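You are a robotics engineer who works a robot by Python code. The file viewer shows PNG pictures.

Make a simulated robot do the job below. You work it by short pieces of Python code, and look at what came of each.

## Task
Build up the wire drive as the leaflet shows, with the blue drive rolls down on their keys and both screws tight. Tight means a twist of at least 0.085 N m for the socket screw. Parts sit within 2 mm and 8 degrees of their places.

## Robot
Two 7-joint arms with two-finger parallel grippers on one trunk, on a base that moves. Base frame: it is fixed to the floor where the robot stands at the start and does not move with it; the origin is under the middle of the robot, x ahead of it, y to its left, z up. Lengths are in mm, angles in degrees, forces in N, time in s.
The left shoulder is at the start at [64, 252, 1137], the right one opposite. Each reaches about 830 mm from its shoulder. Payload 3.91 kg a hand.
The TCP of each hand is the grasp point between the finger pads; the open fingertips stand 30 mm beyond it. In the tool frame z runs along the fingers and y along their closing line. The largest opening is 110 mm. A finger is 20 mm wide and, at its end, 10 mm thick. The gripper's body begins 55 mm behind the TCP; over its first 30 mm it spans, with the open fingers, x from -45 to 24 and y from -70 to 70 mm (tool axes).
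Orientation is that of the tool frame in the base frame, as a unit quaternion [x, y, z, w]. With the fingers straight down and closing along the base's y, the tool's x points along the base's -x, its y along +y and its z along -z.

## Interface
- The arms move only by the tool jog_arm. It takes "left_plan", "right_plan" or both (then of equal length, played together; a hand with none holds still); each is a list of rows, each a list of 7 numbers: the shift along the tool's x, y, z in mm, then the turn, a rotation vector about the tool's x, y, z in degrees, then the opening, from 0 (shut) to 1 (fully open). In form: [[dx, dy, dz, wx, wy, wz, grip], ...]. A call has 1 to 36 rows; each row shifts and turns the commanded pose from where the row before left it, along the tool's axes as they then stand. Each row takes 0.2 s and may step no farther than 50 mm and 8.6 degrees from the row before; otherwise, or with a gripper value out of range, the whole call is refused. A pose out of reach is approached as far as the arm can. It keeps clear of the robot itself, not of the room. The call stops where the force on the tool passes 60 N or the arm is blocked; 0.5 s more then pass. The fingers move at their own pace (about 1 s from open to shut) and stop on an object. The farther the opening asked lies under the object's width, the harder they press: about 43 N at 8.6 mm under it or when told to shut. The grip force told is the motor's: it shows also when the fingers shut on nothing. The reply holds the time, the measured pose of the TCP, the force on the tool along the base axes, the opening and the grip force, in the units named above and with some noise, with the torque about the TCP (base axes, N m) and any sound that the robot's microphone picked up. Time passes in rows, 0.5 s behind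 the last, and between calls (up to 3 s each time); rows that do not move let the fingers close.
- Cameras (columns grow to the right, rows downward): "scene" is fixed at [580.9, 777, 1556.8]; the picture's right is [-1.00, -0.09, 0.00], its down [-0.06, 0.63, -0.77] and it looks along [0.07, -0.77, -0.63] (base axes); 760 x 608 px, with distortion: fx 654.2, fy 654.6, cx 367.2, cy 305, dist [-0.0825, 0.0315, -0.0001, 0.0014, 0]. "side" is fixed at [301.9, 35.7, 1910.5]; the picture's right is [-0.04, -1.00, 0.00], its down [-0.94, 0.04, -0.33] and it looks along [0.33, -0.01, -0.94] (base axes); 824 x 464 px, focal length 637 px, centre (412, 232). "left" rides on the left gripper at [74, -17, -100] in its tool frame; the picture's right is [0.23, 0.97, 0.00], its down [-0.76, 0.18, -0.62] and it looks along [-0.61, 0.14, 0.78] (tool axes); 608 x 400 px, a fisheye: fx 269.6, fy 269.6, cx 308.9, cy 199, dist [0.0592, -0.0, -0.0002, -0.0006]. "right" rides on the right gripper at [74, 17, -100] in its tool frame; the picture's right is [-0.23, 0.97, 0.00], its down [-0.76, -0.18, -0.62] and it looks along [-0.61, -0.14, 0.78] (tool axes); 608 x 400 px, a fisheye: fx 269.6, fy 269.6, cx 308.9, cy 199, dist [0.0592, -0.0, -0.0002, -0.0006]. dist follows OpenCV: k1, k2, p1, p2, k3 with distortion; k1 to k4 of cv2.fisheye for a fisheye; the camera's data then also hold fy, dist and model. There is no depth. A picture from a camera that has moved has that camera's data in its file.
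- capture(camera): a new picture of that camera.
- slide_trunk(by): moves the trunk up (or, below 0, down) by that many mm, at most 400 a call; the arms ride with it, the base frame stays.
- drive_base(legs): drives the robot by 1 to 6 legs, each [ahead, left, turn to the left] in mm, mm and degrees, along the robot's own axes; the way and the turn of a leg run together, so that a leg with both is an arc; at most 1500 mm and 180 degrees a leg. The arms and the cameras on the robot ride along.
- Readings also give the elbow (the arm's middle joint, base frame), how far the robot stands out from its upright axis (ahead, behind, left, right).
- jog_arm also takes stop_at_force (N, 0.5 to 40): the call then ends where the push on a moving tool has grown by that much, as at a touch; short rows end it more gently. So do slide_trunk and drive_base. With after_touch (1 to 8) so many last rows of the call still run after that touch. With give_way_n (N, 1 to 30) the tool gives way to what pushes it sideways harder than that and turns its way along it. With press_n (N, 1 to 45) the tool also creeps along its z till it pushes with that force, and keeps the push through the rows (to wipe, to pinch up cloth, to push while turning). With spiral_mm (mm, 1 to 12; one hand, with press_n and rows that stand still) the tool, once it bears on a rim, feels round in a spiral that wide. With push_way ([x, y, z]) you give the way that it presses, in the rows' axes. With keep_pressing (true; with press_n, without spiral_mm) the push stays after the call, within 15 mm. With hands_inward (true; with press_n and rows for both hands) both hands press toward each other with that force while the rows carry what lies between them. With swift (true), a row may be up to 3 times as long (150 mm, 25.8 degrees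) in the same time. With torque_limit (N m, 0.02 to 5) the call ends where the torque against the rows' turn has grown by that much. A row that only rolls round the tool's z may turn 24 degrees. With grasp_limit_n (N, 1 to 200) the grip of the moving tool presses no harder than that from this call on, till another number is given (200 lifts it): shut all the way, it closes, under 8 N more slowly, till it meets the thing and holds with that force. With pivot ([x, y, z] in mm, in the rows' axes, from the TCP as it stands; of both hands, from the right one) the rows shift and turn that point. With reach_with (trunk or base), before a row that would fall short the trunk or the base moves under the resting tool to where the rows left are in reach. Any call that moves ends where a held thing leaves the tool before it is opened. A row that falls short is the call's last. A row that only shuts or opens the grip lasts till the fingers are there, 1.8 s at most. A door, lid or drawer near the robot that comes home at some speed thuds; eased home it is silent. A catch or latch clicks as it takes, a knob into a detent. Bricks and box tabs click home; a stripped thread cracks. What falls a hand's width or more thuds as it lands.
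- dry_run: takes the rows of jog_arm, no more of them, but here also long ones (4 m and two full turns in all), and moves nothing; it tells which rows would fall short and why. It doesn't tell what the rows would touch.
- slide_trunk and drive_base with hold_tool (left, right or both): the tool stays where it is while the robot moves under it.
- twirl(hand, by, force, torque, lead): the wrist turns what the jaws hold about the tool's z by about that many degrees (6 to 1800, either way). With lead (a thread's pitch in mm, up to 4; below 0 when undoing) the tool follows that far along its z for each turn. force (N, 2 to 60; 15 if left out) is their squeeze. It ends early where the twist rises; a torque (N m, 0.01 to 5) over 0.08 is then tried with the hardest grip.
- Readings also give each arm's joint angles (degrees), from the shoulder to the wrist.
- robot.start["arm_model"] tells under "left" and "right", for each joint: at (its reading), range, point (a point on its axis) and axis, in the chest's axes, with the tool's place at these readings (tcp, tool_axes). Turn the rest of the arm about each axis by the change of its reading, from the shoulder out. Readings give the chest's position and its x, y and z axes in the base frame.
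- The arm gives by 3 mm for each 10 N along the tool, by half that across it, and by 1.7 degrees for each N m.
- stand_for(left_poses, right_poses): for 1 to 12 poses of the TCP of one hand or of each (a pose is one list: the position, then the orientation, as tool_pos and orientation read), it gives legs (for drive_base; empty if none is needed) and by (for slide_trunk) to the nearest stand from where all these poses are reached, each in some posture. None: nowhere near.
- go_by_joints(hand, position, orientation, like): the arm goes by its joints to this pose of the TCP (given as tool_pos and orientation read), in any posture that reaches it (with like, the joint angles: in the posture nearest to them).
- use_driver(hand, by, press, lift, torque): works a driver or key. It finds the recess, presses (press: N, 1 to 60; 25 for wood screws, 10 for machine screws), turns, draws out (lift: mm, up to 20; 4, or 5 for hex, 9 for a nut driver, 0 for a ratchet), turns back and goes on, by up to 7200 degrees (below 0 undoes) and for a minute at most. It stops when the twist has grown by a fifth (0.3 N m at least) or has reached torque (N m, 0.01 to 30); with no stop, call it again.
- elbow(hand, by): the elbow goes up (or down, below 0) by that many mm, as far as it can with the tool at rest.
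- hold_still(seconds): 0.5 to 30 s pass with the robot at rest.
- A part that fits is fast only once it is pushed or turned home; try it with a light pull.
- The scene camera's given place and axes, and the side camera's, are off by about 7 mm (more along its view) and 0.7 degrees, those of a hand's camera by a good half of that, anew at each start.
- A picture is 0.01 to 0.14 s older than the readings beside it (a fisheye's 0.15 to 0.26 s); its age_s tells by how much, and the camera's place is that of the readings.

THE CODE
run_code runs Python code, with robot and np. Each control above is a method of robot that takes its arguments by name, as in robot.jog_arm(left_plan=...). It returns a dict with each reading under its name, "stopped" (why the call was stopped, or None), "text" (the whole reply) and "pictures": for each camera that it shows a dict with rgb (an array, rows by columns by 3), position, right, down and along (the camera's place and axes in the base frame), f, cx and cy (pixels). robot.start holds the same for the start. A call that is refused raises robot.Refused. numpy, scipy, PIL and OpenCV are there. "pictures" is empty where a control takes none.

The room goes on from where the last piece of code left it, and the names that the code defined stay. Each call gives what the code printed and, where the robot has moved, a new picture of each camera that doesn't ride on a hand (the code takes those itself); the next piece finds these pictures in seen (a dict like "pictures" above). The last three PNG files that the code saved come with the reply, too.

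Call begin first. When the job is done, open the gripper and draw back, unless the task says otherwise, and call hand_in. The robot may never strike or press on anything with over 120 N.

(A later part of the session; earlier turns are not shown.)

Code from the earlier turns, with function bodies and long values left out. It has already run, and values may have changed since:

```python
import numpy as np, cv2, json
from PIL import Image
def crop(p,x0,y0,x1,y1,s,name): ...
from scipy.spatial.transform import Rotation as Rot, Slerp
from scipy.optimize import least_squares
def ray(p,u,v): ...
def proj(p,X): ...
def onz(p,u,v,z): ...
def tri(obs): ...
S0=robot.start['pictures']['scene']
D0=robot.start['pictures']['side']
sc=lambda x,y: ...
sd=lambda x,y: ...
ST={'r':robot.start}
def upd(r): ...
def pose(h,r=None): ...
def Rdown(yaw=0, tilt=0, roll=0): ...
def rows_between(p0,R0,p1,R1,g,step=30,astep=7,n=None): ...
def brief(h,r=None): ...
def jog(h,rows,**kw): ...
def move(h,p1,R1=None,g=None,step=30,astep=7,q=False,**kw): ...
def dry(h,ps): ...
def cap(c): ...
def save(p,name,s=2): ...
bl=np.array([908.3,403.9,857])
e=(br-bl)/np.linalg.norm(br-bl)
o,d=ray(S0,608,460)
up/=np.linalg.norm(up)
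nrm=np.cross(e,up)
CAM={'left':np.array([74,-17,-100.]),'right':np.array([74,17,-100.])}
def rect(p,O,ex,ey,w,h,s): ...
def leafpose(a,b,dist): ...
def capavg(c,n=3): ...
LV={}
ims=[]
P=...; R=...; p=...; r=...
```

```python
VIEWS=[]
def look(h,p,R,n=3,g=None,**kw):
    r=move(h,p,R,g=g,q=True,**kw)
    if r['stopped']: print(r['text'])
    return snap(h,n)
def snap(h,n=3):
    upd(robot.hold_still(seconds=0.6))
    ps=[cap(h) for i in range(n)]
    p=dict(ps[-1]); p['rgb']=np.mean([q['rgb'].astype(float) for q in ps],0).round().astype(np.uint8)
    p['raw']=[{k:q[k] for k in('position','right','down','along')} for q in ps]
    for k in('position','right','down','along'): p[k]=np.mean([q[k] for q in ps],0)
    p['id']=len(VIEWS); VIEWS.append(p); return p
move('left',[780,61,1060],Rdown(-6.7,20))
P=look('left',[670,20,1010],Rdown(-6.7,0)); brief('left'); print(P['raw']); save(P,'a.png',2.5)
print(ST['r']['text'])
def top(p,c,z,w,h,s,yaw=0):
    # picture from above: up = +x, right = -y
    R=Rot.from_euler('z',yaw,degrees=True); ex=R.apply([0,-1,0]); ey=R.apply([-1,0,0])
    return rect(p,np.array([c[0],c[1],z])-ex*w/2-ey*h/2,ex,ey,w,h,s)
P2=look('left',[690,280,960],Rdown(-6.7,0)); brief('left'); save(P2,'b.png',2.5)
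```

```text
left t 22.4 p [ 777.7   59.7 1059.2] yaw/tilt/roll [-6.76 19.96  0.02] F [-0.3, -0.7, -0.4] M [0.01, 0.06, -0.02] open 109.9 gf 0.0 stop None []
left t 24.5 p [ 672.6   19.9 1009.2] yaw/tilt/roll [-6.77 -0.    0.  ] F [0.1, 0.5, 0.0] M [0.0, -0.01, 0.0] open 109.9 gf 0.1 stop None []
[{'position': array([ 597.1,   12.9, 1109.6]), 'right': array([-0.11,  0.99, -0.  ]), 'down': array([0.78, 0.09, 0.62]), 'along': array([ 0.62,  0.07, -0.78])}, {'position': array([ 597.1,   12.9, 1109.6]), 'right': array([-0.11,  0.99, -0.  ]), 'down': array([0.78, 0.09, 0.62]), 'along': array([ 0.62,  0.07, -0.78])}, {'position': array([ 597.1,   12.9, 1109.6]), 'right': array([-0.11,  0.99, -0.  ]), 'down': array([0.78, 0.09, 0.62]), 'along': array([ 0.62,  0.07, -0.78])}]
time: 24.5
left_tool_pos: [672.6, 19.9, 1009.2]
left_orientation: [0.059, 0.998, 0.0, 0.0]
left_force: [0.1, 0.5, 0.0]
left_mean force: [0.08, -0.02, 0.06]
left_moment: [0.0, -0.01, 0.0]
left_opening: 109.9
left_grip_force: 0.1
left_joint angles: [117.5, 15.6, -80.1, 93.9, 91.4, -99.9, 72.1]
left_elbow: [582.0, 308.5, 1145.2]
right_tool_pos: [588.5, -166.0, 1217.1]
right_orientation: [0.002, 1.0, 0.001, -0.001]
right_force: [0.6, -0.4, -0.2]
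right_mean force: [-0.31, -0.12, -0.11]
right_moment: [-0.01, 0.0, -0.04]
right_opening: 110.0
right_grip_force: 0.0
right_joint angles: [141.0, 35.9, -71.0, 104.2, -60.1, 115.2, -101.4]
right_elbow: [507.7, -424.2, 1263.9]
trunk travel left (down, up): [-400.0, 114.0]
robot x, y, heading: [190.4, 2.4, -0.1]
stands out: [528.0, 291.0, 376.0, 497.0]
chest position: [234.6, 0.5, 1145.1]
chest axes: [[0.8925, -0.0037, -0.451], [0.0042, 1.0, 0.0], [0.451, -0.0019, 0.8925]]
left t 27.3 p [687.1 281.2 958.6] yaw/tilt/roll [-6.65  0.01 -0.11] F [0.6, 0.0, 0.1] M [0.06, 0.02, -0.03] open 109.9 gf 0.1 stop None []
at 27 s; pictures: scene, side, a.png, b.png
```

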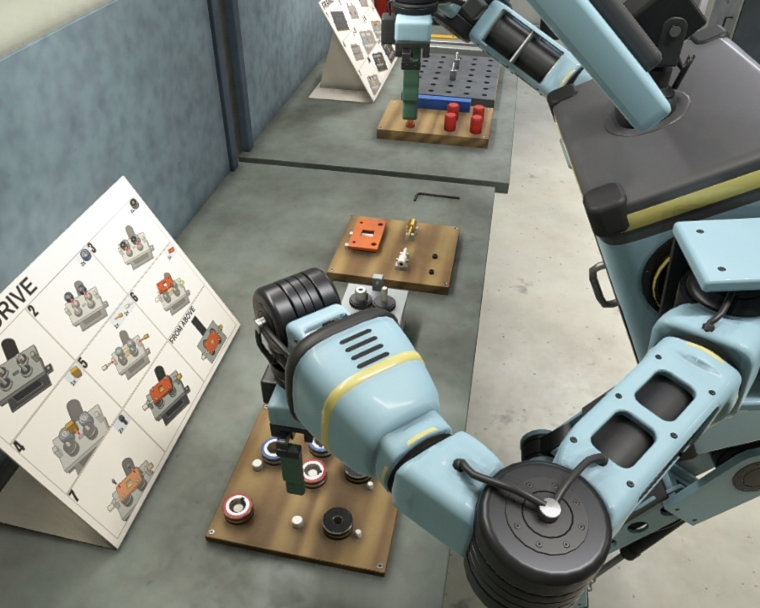

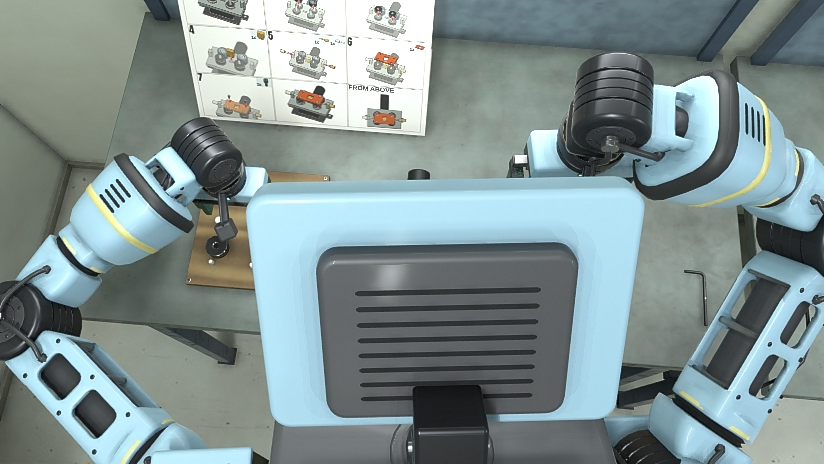

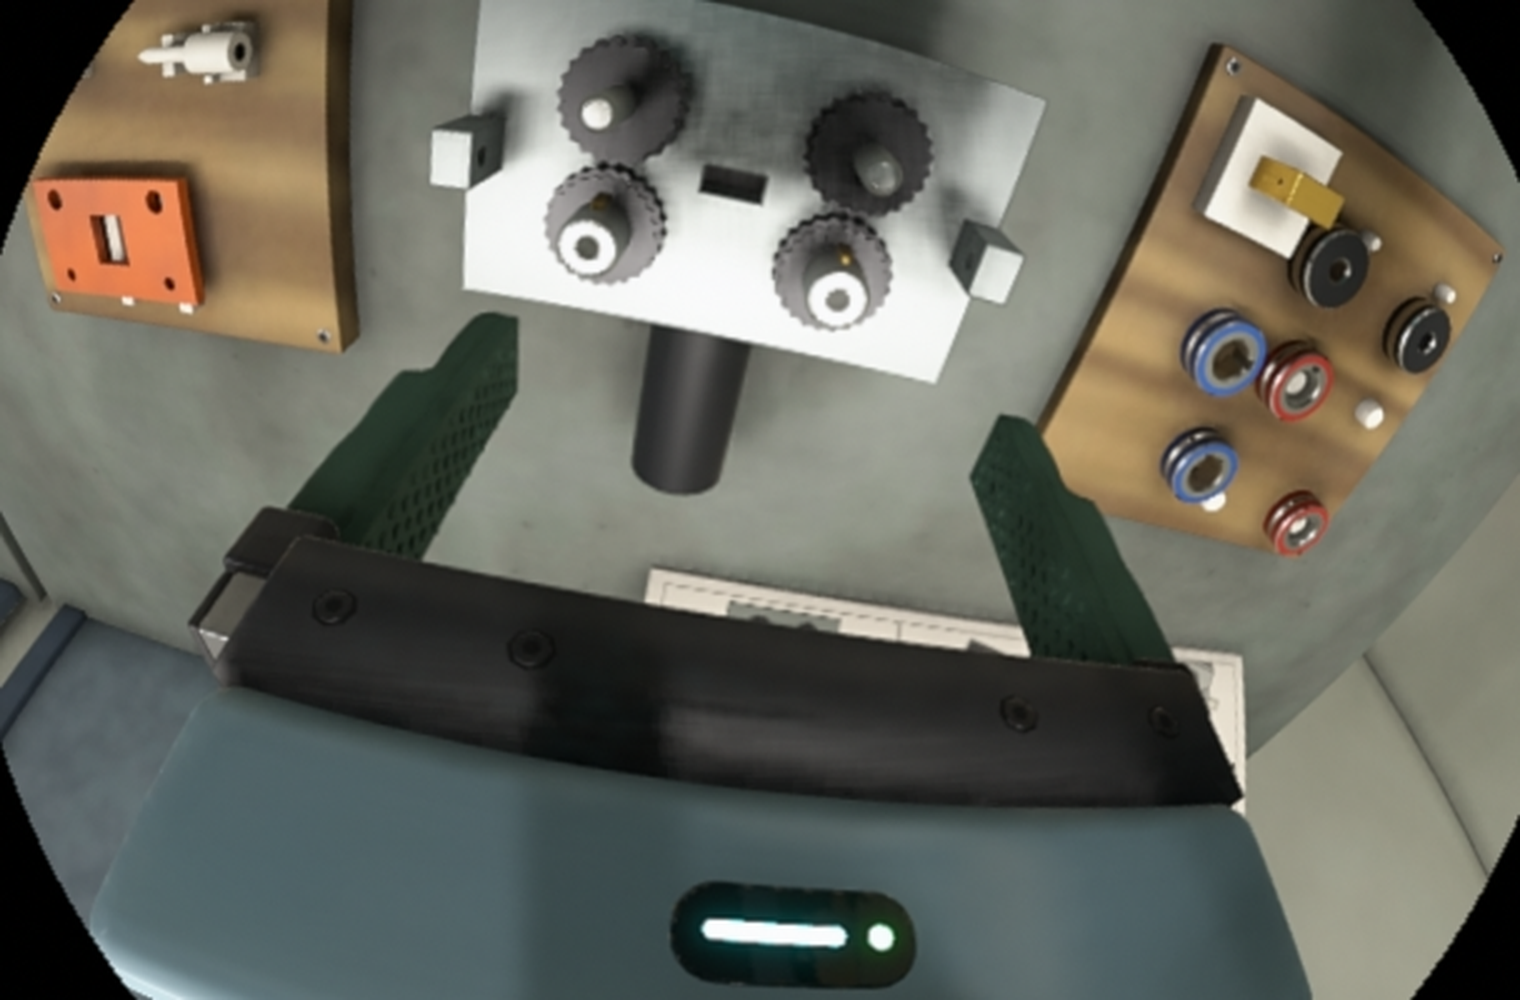

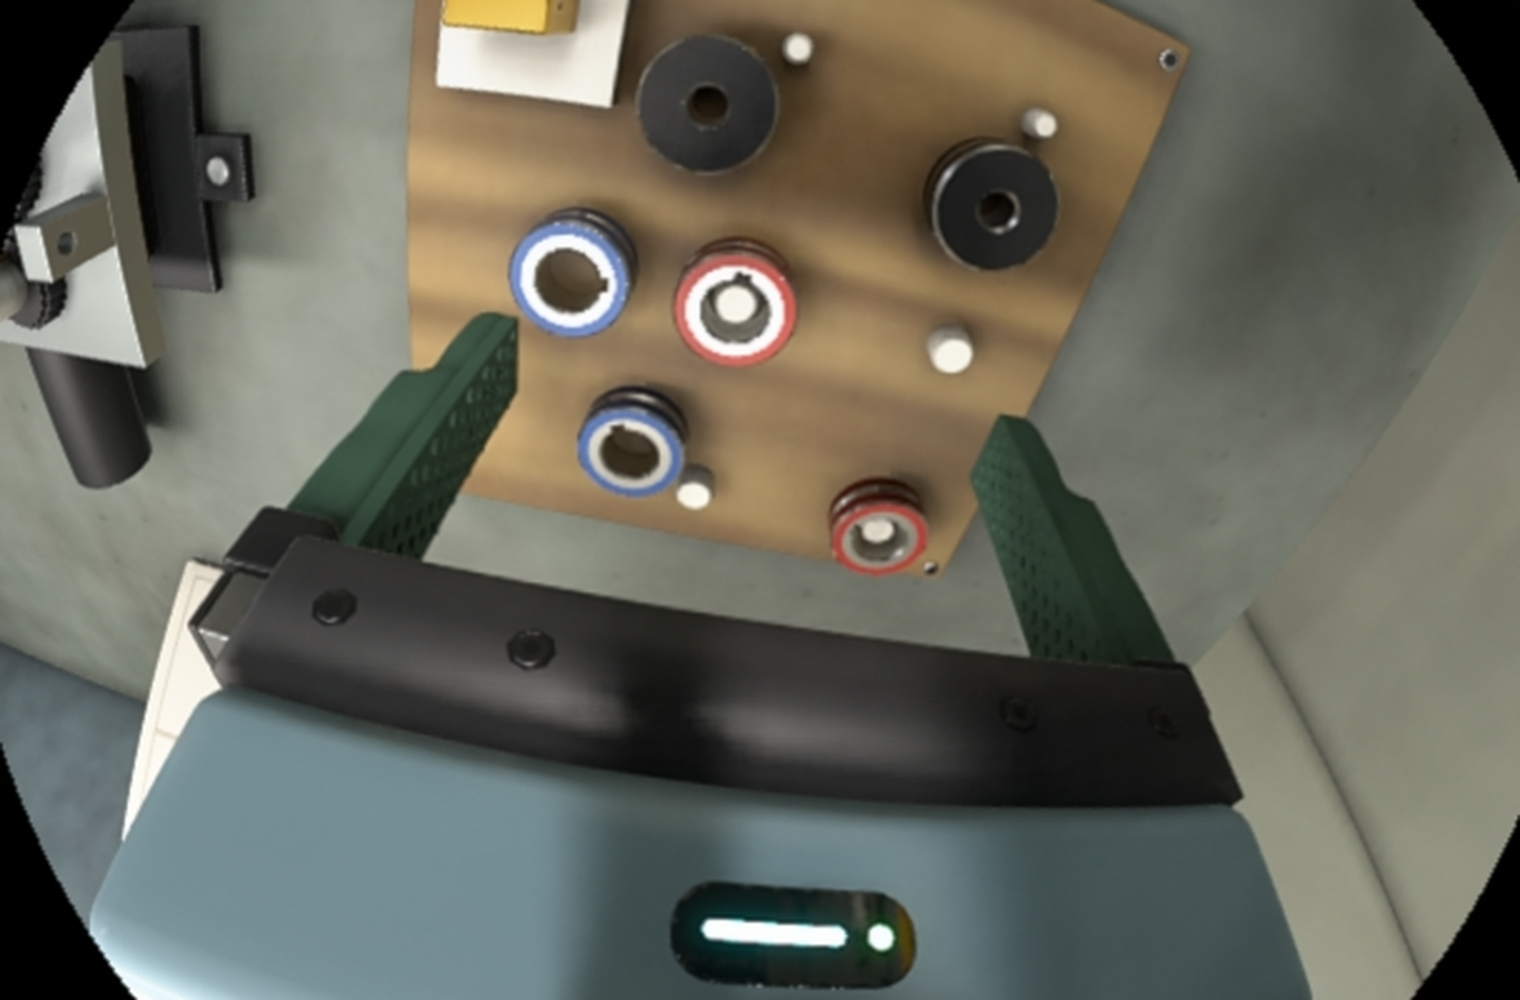

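```python
def gray(p): return cv2.cvtColor(p['rgb'],cv2.COLOR_RGB2GRAY).astype(np.float32)
ref=None
for i in range(14):
    r=upd(robot.hold_still(seconds=0.5 if i<8 else 2)); P=cap('left'); g=gray(P)[60:210,200:380]
    if ref is None: ref=g
    W=np.eye(2,3,dtype=np.float32); cc,W=cv2.findTransformECC(ref,g,W,cv2.MOTION_TRANSLATION,(3,50,1e-5),None,3)
    print(r['time'],r['left_tool_pos'],r['left_orientation'],P['position'],r['chest position'],r['right_tool_pos'],W[:,2], r['robot x, y, heading'])
print(repr(P['right'].tolist()))
```

```text
27.8 [687.1, 281.2, 958.7] [0.058, 0.998, -0.001, 0.0] [ 613.5  273.7 1057.1] [234.6, 0.4, 1144.9] [588.5, -166.0, 1217.0] [ 0. -0.] [190.4, 2.4, -0.1]
28.3 [687.1, 281.2, 958.7] [0.058, 0.998, -0.001, 0.0] [ 613.5  273.7 1057. ] [234.6, 0.5, 1144.9] [588.5, -166.0, 1217.0] [0.07 0.02] [190.4, 2.4, -0.1]
28.8 [687.1, 281.2, 958.6] [0.058, 0.998, -0.001, 0.0] [ 613.5  273.7 1057. ] [234.6, 0.5, 1144.9] [588.5, -166.0, 1217.0] [0.06 0.04] [190.4, 2.5, -0.1]
29.3 [687.1, 281.2, 958.6] [0.058, 0.998, -0.001, 0.0] [ 613.5  273.7 1057. ] [234.6, 0.5, 1144.9] [588.5, -166.0, 1217.0] [0.02 0.03] [190.4, 2.5, -0.1]
29.8 [687.1, 281.2, 958.7] [0.058, 0.998, -0.001, 0.0] [ 613.5  273.7 1057. ] [234.6, 0.5, 1144.9] [588.5, -166.0, 1217.0] [0.01 0.03] [190.4, 2.5, -0.1]
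30.3 [687.1, 281.2, 958.6] [0.058, 0.998, -0.001, 0.0] [ 613.5  273.7 1057. ] [234.6, 0.5, 1144.9] [588.5, -166.0, 1217.0] [0.02 0.04] [190.4, 2.5, -0.1]
30.8 [687.1, 281.2, 958.7] [0.058, 0.998, -0.001, 0.0] [ 613.5  273.7 1057. ] [234.6, 0.5, 1144.9] [588.5, -166.0, 1217.0] [0.01 0.01] [190.4, 2.5, -0.1]
31.3 [687.1, 281.2, 958.6] [0.058, 0.998, -0.001, 0.0] [ 613.5  273.7 1057. ] [234.6, 0.5, 1144.9] [588.5, -166.0, 1217.0] [0.01 0.04] [190.4, 2.5, -0.1]
33.3 [687.1, 281.2, 958.7] [0.058, 0.998, -0.001, 0.0] [ 613.5  273.7 1057. ] [234.6, 0.5, 1144.9] [588.5, -166.0, 1217.0] [0.02 0.04] [190.4, 2.5, -0.1]
35.3 [687.1, 281.2, 958.7] [0.058, 0.998, -0.001, 0.0] [ 613.5  273.7 1057. ] [234.6, 0.5, 1144.9] [588.5, -166.0, 1217.0] [0.01 0.01] [190.4, 2.5, -0.1]
37.3 [687.1, 281.2, 958.6] [0.058, 0.998, -0.001, 0.0] [ 613.5  273.7 1057. ] [234.6, 0.5, 1144.9] [588.5, -166.0, 1217.0] [0.   0.02] [190.4, 2.5, -0.1]
39.3 [687.1, 281.2, 958.6] [0.058, 0.998, -0.001, 0.0] [ 613.5  273.7 1057. ] [234.6, 0.5, 1144.9] [588.5, -166.0, 1217.0] [0.03 0.02] [190.4, 2.5, -0.1]
41.3 [687.1, 281.2, 958.7] [0.058, 0.998, -0.001, 0.0] [ 613.5  273.7 1057. ] [234.6, 0.5, 1144.9] [588.5, -166.0, 1217.0] [0.01 0.01] [190.4, 2.5, -0.1]
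43.3 [687.1, 281.2, 958.6] [0.058, 0.998, -0.001, 0.0] [ 613.5  273.7 1057. ] [234.6, 0.5, 1144.9] [588.5, -166.0, 1217.0] [0.02 0.04] [190.4, 2.5, -0.1]
[-0.1131, 0.9936, 0.0003]
at 43 s; pictures: scene, side
```

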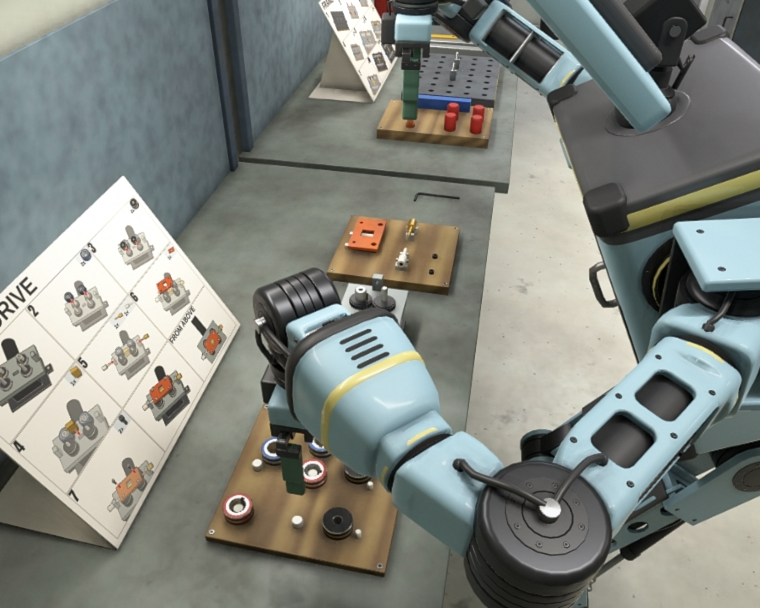

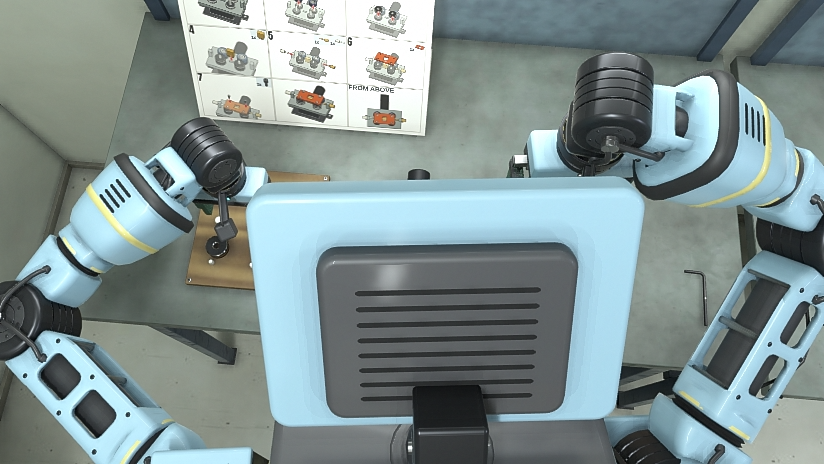

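```python
n0=len(VIEWS)
for p,yaw,tilt in [([720,260,940],-6.7,0),([720,300,990],-6.7,-10),([690,300,940],-45,0),([680,250,945],-80,0),([700,280,950],30,0),([690,260,950],-6.7,20),([650,240,960],-6.7,0),
                   ([690,150,1020],-6.7,0),([690,20,1000],-6.7,-10),([670,-20,995],-40,0),([660,10,1000],-80,0),([680,50,1000],25,0),([650,20,1000],-6.7,20),([655,52,990],-6.7,0),([650,-17,990],-6.7,0)]:
    P=look('left',p,Rdown(yaw,tilt),n=2)
    t,R=P['tcp']; off=R.inv().apply(P['position']-t)
    Rc=np.stack([P['right'],P['down'],P['along']],1); 
    print(P['id'],'err',t-p,'cam in tool',off,'rot',Rot.from_matrix(R.inv().as_matrix()@Rc).as_euler('xyz',degrees=True),ST['r']['left_joint angles'],ST['r']['chest position'])
def sheet(ids,name,cols=4,s=0.75):
    ims=[cv2.putText(cv2.resize(VIEWS[i]['rgb'][:280],None,fx=s,fy=s,interpolation=cv2.INTER_AREA),str(i),(5,200),0,0.7,(255,255,0),2) for i in ids]
    while len(ims)%cols: ims.append(ims[0]*0)
    Image.fromarray(np.vstack([np.hstack(ims[i:i+cols]) for i in range(0,len(ims),cols)])).save(name)
sheet(range(n0,len(VIEWS)),'a.png')
```

```text
2 err [ 0.7 -0.4  0.1] cam in tool [ 74.36 -16.02 -98.78] rot [-38.59   0.1   76.99] [110.2, 47.6, -81.7, 97.9, 86.0, -93.9, 43.4] [235.5, -1.0, 1144.1]
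3 err [ 0.  -0.7  1.9] cam in tool [ 72.15 -15.96 -99.05] rot [-38.73  -0.05  76.97] [115.0, 46.9, -79.8, 88.0, 94.4, -106.9, 35.8] [235.5, -1.0, 1144.1]
4 err [2.2 1.4 0.6] cam in tool [ 72.98 -17.61 -98.9 ] rot [-38.51   0.09  76.8 ] [108.3, 56.0, -80.1, 104.7, 86.0, -93.9, 3.2] [235.7, -0.3, 1146.2]
5 err [ 0.6 -1.1 -1.4] cam in tool [  74.7   -17.47 -100.34] rot [-38.6    0.08  76.88] [109.4, 50.9, -81.0, 108.3, 86.5, -94.4, -22.6] [235.7, -0.2, 1146.2]
6 err [-1.7 -0.9 -0.4] cam in tool [  72.08  -16.85 -100.94] rot [-38.35   0.02  76.61] [109.5, 52.5, -79.7, 103.3, 86.7, -95.6, 80.3] [235.8, -0.2, 1145.9]
7 err [1.4 0.4 1.5] cam in tool [ 75.61 -16.59 -99.74] rot [-38.45  -0.08  76.98] [106.9, 59.0, -79.3, 120.1, 70.7, -82.9, 54.8] [235.8, -0.2, 1145.9]
8 err [-2.2  0.3 -1.7] cam in tool [ 72.82 -15.31 -99.27] rot [-38.76  -0.04  76.79] [110.8, 52.9, -80.3, 115.6, 88.5, -95.7, 55.7] [235.9, -0.7, 1145.5]
9 err [ 1.8  1.9 -0.1] cam in tool [  74.62  -16.91 -101.13] rot [-38.57  -0.05  76.77] [117.9, 34.7, -78.6, 100.9, 93.1, -101.6, 60.0] [235.9, -0.6, 1145.5]
10 err [-3.  -1.  -0.1] cam in tool [ 73.64 -16.57 -99.76] rot [-38.52  -0.02  76.96] [117.9, 12.1, -83.6, 81.6, 99.3, -101.1, 64.4] [234.3, -0.0, 1149.9]
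11 err [ 0.3 -0.3  0.8] cam in tool [ 73.31 -15.22 -99.71] rot [-38.54   0.02  76.97] [118.3, 9.3, -84.2, 88.6, 91.6, -96.4, 39.7] [234.3, -0.1, 1149.9]
12 err [-0.3  1.1 -0.9] cam in tool [  74.01  -16.37 -101.01] rot [-38.52  -0.08  76.87] [117.6, 15.0, -82.7, 95.6, 91.9, -97.1, 0.8] [234.3, -0.2, 1150.0]
13 err [ 1.6 -2.   1.7] cam in tool [ 72.66 -16.57 -99.77] rot [-38.45   0.08  76.92] [119.8, 20.1, -84.8, 95.1, 93.6, -96.1, 100.3] [235.1, -0.0, 1146.6]
14 err [ 0.3 -0.4 -1.2] cam in tool [  73.02  -15.11 -101.65] rot [-38.57  -0.1   76.93] [123.4, 19.9, -88.7, 113.2, 77.2, -90.0, 86.9] [237.4, -0.3, 1143.9]
15 err [-1.6  1.5  1.9] cam in tool [ 73.12 -16.35 -99.13] rot [-38.52  -0.05  76.8 ] [118.9, 22.8, -86.0, 102.6, 93.2, -93.9, 73.6] [235.7, -0.3, 1149.6]
16 err [ 0.7 -1.4 -1.8] cam in tool [  73.83  -15.98 -100.72] rot [-38.5   -0.03  76.95] [120.9, 10.9, -87.0, 94.2, 93.9, -93.5, 77.1] [237.0, -1.2, 1144.0]
at 76 s; pictures: scene, side, a.png
```

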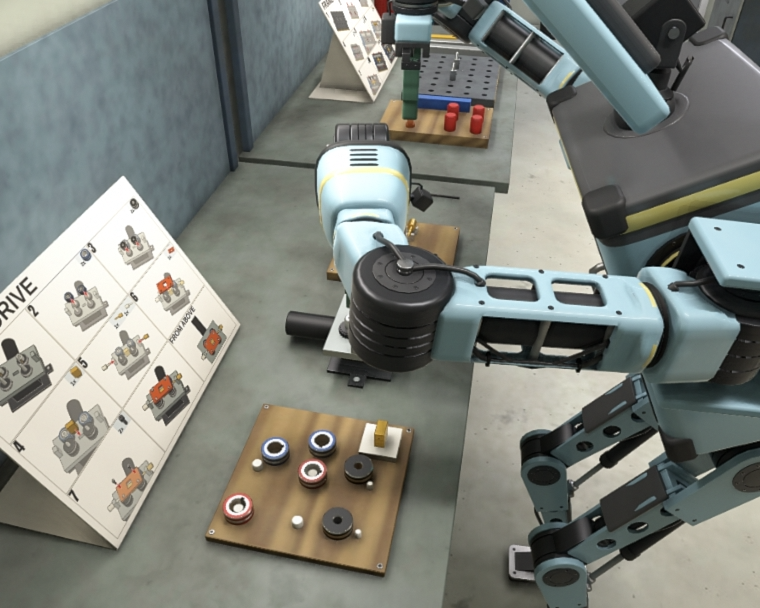

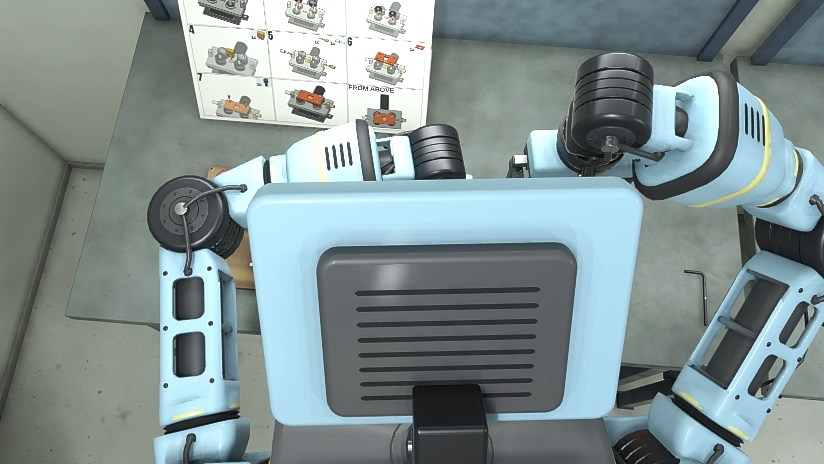

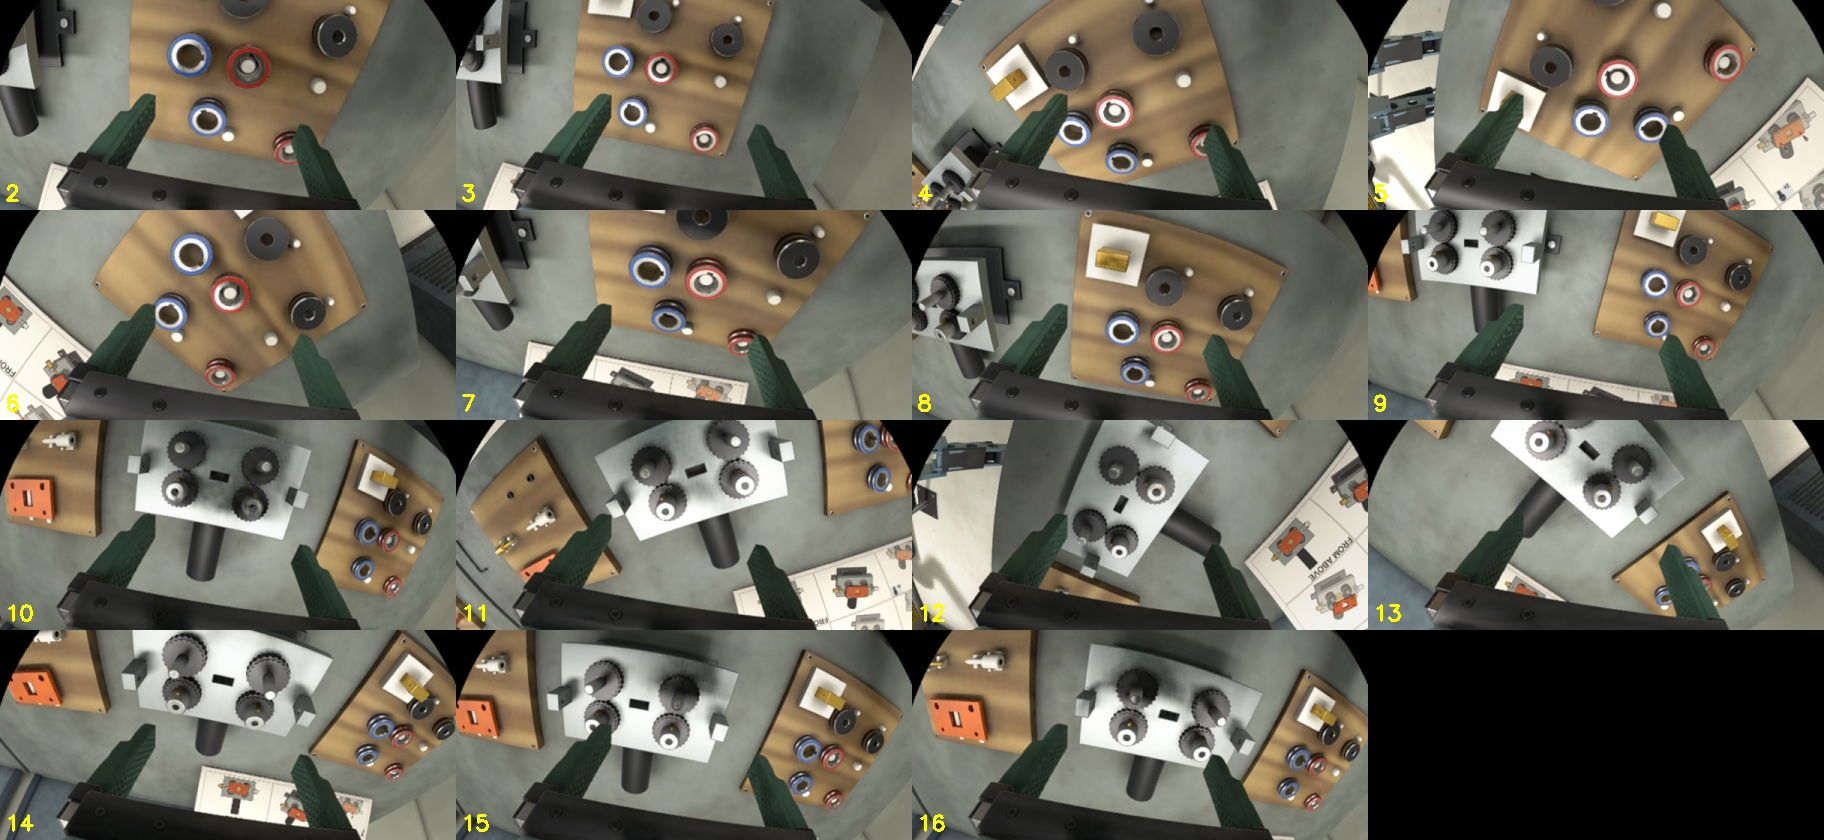

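```python
tg=[[720,260,940],[720,300,990],[690,300,940],[680,250,945],[700,280,950],[690,260,950],[650,240,960],[690,150,1020],[690,20,1000],[670,-20,995],[660,10,1000],[680,50,1000],[650,20,1000],[655,52,990],[650,-17,990]]
def Rcam(P): return Rot.from_matrix(np.stack([P['right'],P['down'],P['along']],1))
RCT={'left':Rot.concatenate([v['tcp'][1].inv()*Rcam(v) for v in VIEWS]).mean()}
OFF={'left':np.mean([v['tcp'][1].inv().apply(v['position']-v['tcp'][0]) for v in VIEWS],0)}
print(OFF,RCT['left'].as_matrix().T)
def tcpcam(P):
    h=P['hand']; R=Rcam(P)*RCT[h].inv(); return P['position']-R.apply(OFF[h]),R
for i in range(3,17):
    a,b=VIEWS[i-1],VIEWS[i]
    cmd=np.array(tg[i-2])-a['tcp'][0]
    print(i,'cam-derived step err',tcpcam(b)[0]-tcpcam(a)[0]-cmd,' tcp step err',b['tcp'][0]-a['tcp'][0]-cmd)
Image.fromarray(np.vstack([np.hstack([top(VIEWS[i],(690,280),880,200,200,2) for i in ids]) for ids in ([1,2,3,4],[5,6,7,8])])).save('a.png')
Image.fromarray(np.vstack([np.hstack([top(VIEWS[i],(645,20),932,200,140,2) for i in ids]) for ids in ([0,9,10],[11,12,13],[14,15,16])])).save('b.png')
```

```text
{'left': array([ 73.49, -16.29, -99.92])} [[ 0.23  0.97  0.  ]
 [-0.76  0.18 -0.62]
 [-0.61  0.14  0.78]]
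3 cam-derived step err [ 2.33 -1.08  2.07]  tcp step err [ 0.  -0.7  1.9]
4 cam-derived step err [0.15 0.34 0.45]  tcp step err [2.2 1.4 0.6]
5 cam-derived step err [-0.13  0.89  0.15]  tcp step err [ 0.6 -1.1 -1.4]
6 cam-derived step err [ 0.5  -1.6  -0.12]  tcp step err [-1.7 -0.9 -0.4]
7 cam-derived step err [-1.63 -0.24 -0.29]  tcp step err [1.4 0.4 1.5]
8 cam-derived step err [ 0.99  1.68 -1.03]  tcp step err [-2.2  0.3 -1.7]
9 cam-derived step err [-0.49  0.49  1.51]  tcp step err [ 1.8  1.9 -0.1]
10 cam-derived step err [-2.09 -0.98 -1.51]  tcp step err [-3.  -1.  -0.1]
11 cam-derived step err [1.32 0.71 0.76]  tcp step err [ 0.3 -0.3  0.8]
12 cam-derived step err [-1.39  0.96  0.37]  tcp step err [-0.3  1.1 -0.9]
13 cam-derived step err [ 2.59 -2.43  0.36]  tcp step err [ 1.6 -2.   1.7]
14 cam-derived step err [-0.34  0.49  0.93]  tcp step err [ 0.3 -0.4 -1.2]
15 cam-derived step err [-1.32  0.47 -0.77]  tcp step err [-1.6  1.5  1.9]
16 cam-derived step err [ 0.01 -1.11 -0.23]  tcp step err [ 0.7 -1.4 -1.8]
at 76 s; pictures: a.png, b.png
```

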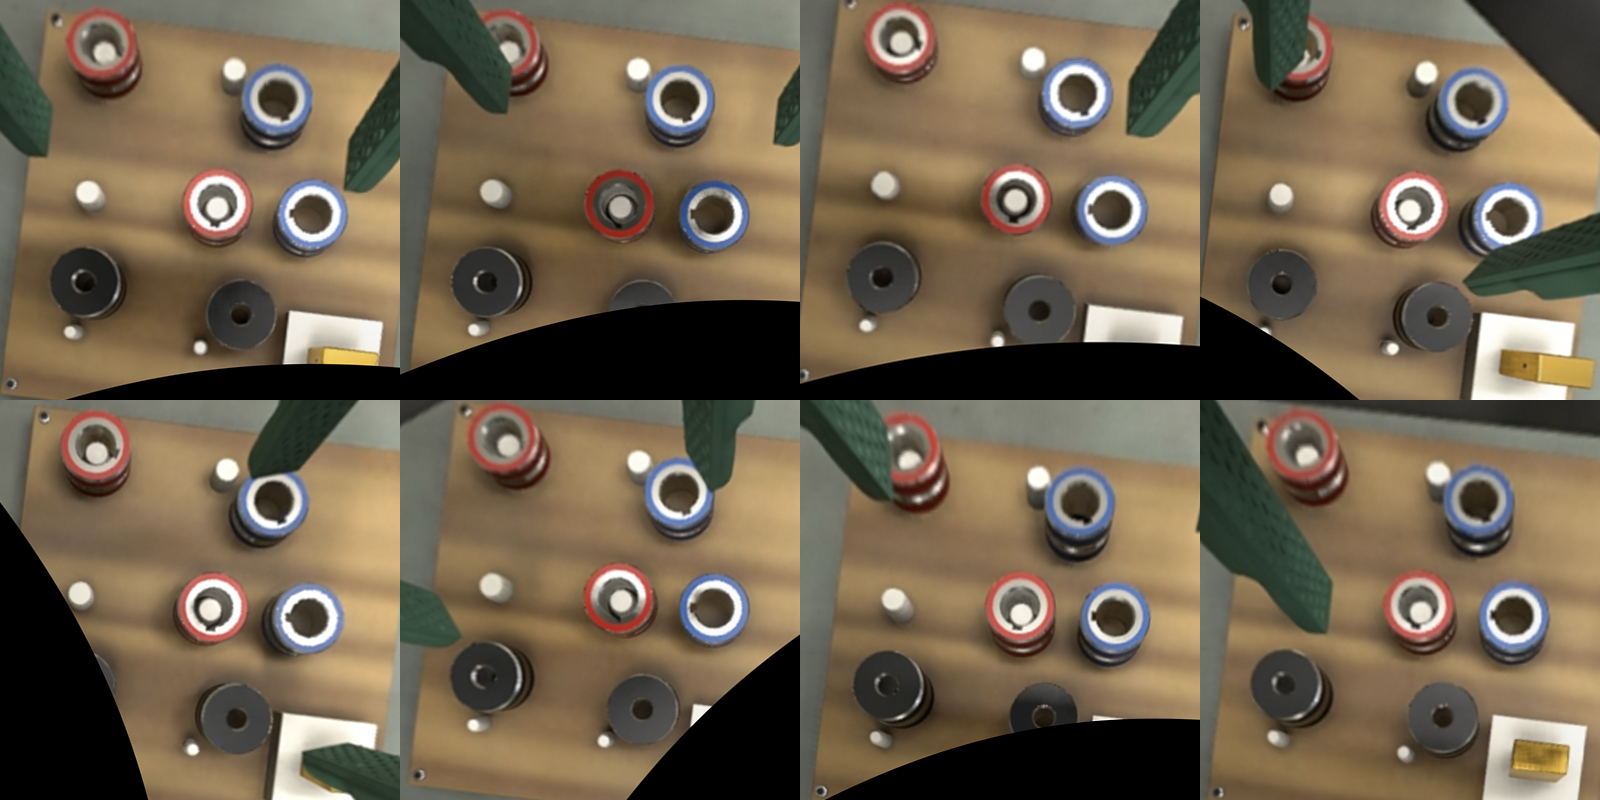

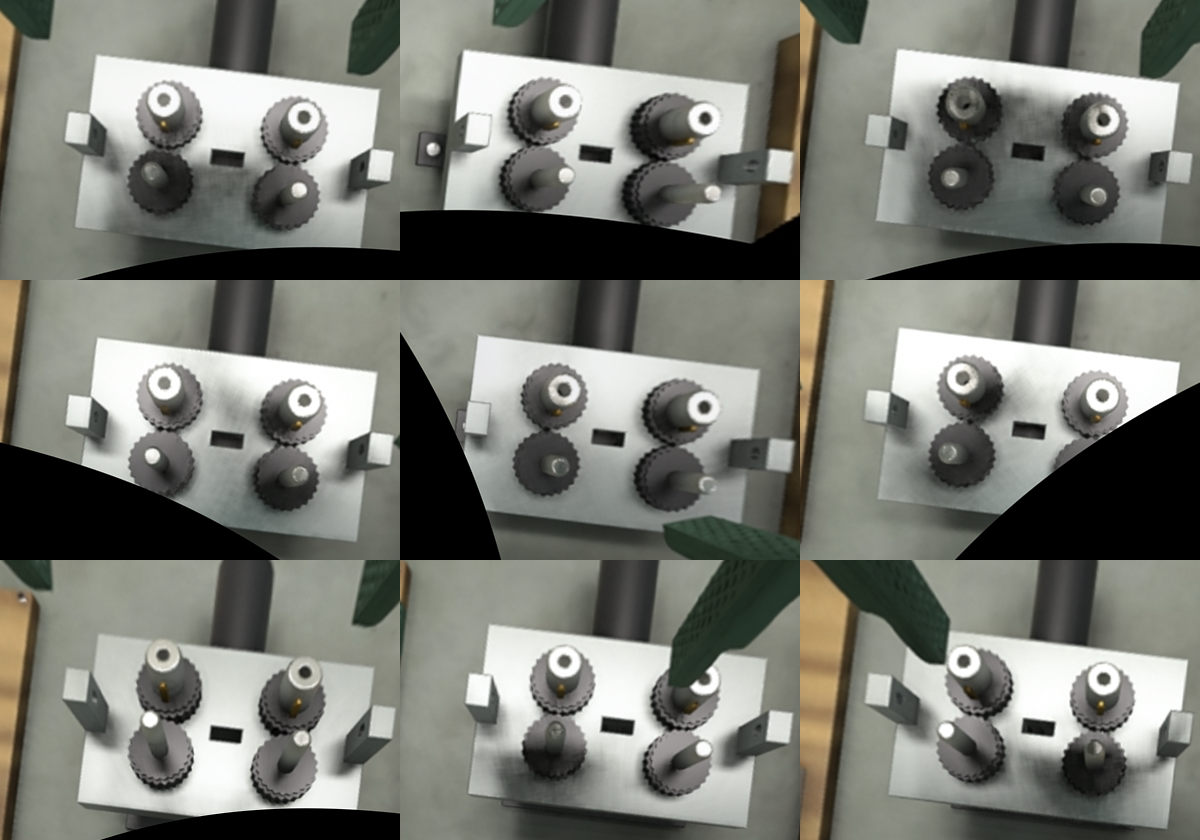

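```python
def tile2pix(P,c,z,w,h,s,a,b):
    X=np.array([c[0]+h/2-b/s,c[1]+w/2-a/s,z]); return proj(P,X)
ob={0:dict(shL=(164,100),shR=(304,117),slot=(227,158),FL=(97,56),FR=(379,90),NL=(76,227)),
9:dict(shL=(165,101),shR=(304,118),slot=(196,154),FL=(63,51),FR=(349,85)),
10:dict(shL=(164,102),shR=(303,119),slot=(228,152),FL=(97,49),NL=(76,221),FR=(379,84)),
11:dict(shL=(164,103),shR=(304,120),slot=(227,159),FL=(98,58),FR=(376,93),NR=(356,261)),
12:dict(shL=(165,109),shR=(304,127),slot=(208,158),FL=(78,56),FR=(359,90)),
13:dict(shL=(163,97),shR=(303,115),slot=(229,150),FL=(99,48),FR=(380,82),NL=(78,218)),
14:dict(shL=(162,95),shR=(304,113),slot=(226,174),FL=(99,75),FR=(374,107),NL=(78,241)),
15:dict(shL=(163,102),slot=(218,165),FL=(89,65),FR=(367,99),NL=(68,234)),
16:dict(shL=(163,101),shR=(303,119),slot=(239,166),FR=(387,98),NL=(89,234),NR=(366,266))}
ob2={1:dict(blue1=(277,99),blue2=(312,215),red1=(102,44),red2=(217,204),black1=(84,282),black2=(241,314)),
2:dict(blue1=(280,99),blue2=(313,216),red2=(219,204),black1=(86,282)),
3:dict(blue1=(277,93),blue2=(312,210),red1=(100,38),red2=(217,199),black1=(82,277),black2=(239,310)),
4:dict(blue1=(274,102),blue2=(308,217),red2=(213,206),black1=(81,285),black2=(237,316)),
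5:dict(blue2=(309,219),red1=(96,46),red2=(213,207),black2=(236,318)),
6:dict(blue2=(314,209),red2=(219,198),red1=(102,38),black1=(85,276),black2=(242,309)),
7:dict(blue1=(280,102),blue2=(315,218),red2=(220,206),black1=(87,285)),
8:dict(blue1=(279,100),blue2=(314,216),red1=(102,44),red2=(219,205),black1=(85,284),black2=(243,317))}
OBS=[]
for i,d in ob.items():
    for k,(a,b) in d.items(): OBS.append((i,k,tile2pix(VIEWS[i],(645,20),932,200,140,2,a,b)))
for i,d in ob2.items():
    for k,(a,b) in d.items(): OBS.append((i,k,tile2pix(VIEWS[i],(690,280),880,200,200,2,a,b)))
names=sorted({o[1] for o in OBS}); ids=sorted({o[0] for o in OBS})
X0=np.array([tri([(VIEWS[i],*uv) for i,k,uv in OBS if k==n])[0] for n in names])
OFF['left']=np.array([74,-17,-100.])
def prior(P):
    a,Ra=P['tcp']; b,Rb=tcpcam(P)
    return (a+b)/2, Ra*Rot.from_rotvec((Ra.inv()*Rb).as_rotvec()/2)
MOUNT={'left':np.zeros(6),'right':np.zeros(6)}
def camof(P,t,R,m):
    h=P['hand']; Rc=(R*Rot.from_rotvec(np.radians(m[3:]))*RCT[h]).as_matrix()
    q=dict(P); q.update(position=t+R.apply(OFF[h]+m[:3]),right=Rc[:,0],down=Rc[:,1],along=Rc[:,2]); return q
def addpose(t,R,d): return t+d[:3], Rot.from_rotvec(np.radians(d[3:]))*R
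PR={i:prior(VIEWS[i]) for i in ids}
def res(x):
    m=x[:6]; X=x[6:6+3*len(names)].reshape(-1,3); D=x[6+3*len(names):].reshape(-1,6)
    cams={i:camof(VIEWS[i],*addpose(*PR[i],D[j]),m) for j,i in enumerate(ids)}
    r=[(proj(cams[i],X[names.index(k)])-uv)/0.4 for i,k,uv in OBS]
    return np.concatenate(r+[(D/[.7,.7,.7,.1,.1,.1]).ravel(),m/[3,3,3,.5,.5,.5]])
s=least_squares(res,np.r_[np.zeros(6),X0.ravel(),np.zeros(6*len(ids))])
cov=np.linalg.inv(s.jac.T@s.jac)
print('mount',s.x[:6],np.sqrt(np.diag(cov))[:6]); PT=dict(zip(names,s.x[6:6+3*len(names)].reshape(-1,3)))
for n in names: print(n,PT[n])
D=s.x[6+3*len(names):].reshape(-1,6); print(D.std(0)); print('px rms',0.4*np.sqrt(np.mean(s.fun[:2*len(OBS)]**2)))
MOUNT['left']=s.x[:6].copy()
for j,i in enumerate(ids):
    VIEWS[i]['est']=addpose(*PR[i],D[j]); print(i,'tcp-est',VIEWS[i]['tcp'][0]-VIEWS[i]['est'][0],'cam-est',tcpcam(VIEWS[i])[0]-VIEWS[i]['est'][0])
```

```text
mount [ 1.92  2.55 -2.58 -0.05 -0.15  0.17] [0.69 0.64 1.41 0.16 0.16 0.22]
FL [699.03  82.7  908.18]
FR [678.42 -78.89 909.35]
NL [600.58  94.73 908.88]
NR [581.27 -65.76 911.96]
black1 [649.07 342.91 876.22]
black2 [632.07 261.38 875.94]
blue1 [743.96 241.87 876.79]
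blue2 [683.41 224.14 876.84]
red1 [772.59 333.32 877.05]
red2 [689.65 273.37 876.44]
shL [663.11  40.3  935.28]
shR [654.42 -29.53 934.64]
slot [639.92   7.67 908.63]
[0.43 0.23 0.25 0.02 0.02 0.04]
px rms 0.23641419656682908
0 tcp-est [ 0.76 -0.63 -0.32] cam-est [0.68 0.42 0.02]
1 tcp-est [-1.27 -0.49  0.48] cam-est [ 0.59  0.4  -1.11]
2 tcp-est [-0.73 -0.55  0.54] cam-est [-0.9   0.5  -0.63]
3 tcp-est [-0.94 -0.19  0.23] cam-est [ 1.2   0.48 -0.85]
4 tcp-est [0.12 0.42 0.37] cam-est [ 0.5  -0.48 -0.77]
5 tcp-est [ 0.66 -0.15  0.31] cam-est [0.23 0.42 0.72]
6 tcp-est [-0.27 -0.75 -0.43] cam-est [0.8  0.37 0.25]
7 tcp-est [ 0.88 -0.22  0.7 ] cam-est [-0.58  0.04 -0.23]
8 tcp-est [-1.02 -0.72  0.43] cam-est [ 0.72  0.92 -0.01]
9 tcp-est [ 0.14  0.31 -0.9 ] cam-est [-0.42  0.54  0.27]
10 tcp-est [-0.18  0.21  0.32] cam-est [ 0.15  0.46 -0.01]
11 tcp-est [-0.64 -0.47 -0.03] cam-est [ 0.99  0.36 -0.32]
12 tcp-est [-1.12 -0.4  -0.49] cam-est [-0.64 -0.3   0.49]
13 tcp-est [-0.17 -1.    0.54] cam-est [ 0.69 -0.09  0.18]
14 tcp-est [-0.05 -0.73 -0.92] cam-est [0.58 0.87 1.03]
15 tcp-est [-1.08 -0.05  0.77] cam-est [-0.17  0.51 -0.13]
16 tcp-est [ 0.12 -0.42 -0.58] cam-est [0.34 0.43 0.09]
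at 76 s; pictures: none, as the robot has not moved
```

```python
def toolcam(P,m=None):
    h=P['hand']; return camof(P,np.zeros(3),Rot.identity(),MOUNT[h] if m is None else m)
def overlay(P,box,s,pts=(),lines=(),cam=None):
    x0,y0,x1,y1=box; im=cv2.resize(np.ascontiguousarray(P['rgb'][y0:y1,x0:x1]),None,fx=s,fy=s,interpolation=cv2.INTER_CUBIC)
    f=lambda X:((proj(cam or P,X)-[x0,y0]+0.5)*s-0.5)
    for X in pts:
        u=f(np.array(X,float)); cv2.drawMarker(im,(int(round(u[0])),int(round(u[1]))),(255,0,255),cv2.MARKER_CROSS,9,1)
    for Ls in lines:
        cv2.polylines(im,[np.round(f(np.array(Ls,float))*16).astype(np.int32)],False,(255,0,255),1,cv2.LINE_AA,4)
    return im
def grip(h,w,**kw):
    r=jog(h,[[0,0,0,0,0,0,float(np.clip(w/110,0,1))]],**kw); return r
move('left',[650,20,1010],Rdown(-6.7,0))
ims=[]
for w in (110,60,30,0):
    grip('left',w); P=snap('left'); o=ST['r']['left_opening']/2; P['open']=2*o; print(P['id'],o*2)
    ims.append(overlay(P,(170,90,450,270),3,lines=[[(10,s*o,-20),(10,s*o,30),(-10,s*o,30),(-10,s*o,-20)] for s in(1,-1)],cam=toolcam(P)))
Image.fromarray(np.vstack([np.hstack(ims[:2]),np.hstack(ims[2:])])).save('a.png')
grip('left',110)
P=look('left',[610,8,975],Rdown(-6.7,35)); crop(P,130,0,480,220,4,'b.png')
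```

```text
left t 77.0 p [ 648.5   19.6 1009.4] yaw/tilt/roll [-6.65 -0.11 -0.01] F [-0.4, 1.1, 0.3] M [-0.02, 0.0, 0.04] open 109.9 gf 0.0 stop None []
17 109.9
18 59.6
19 30.4
20 0.1
at 86 s; pictures: scene, side, a.png, b.png
```

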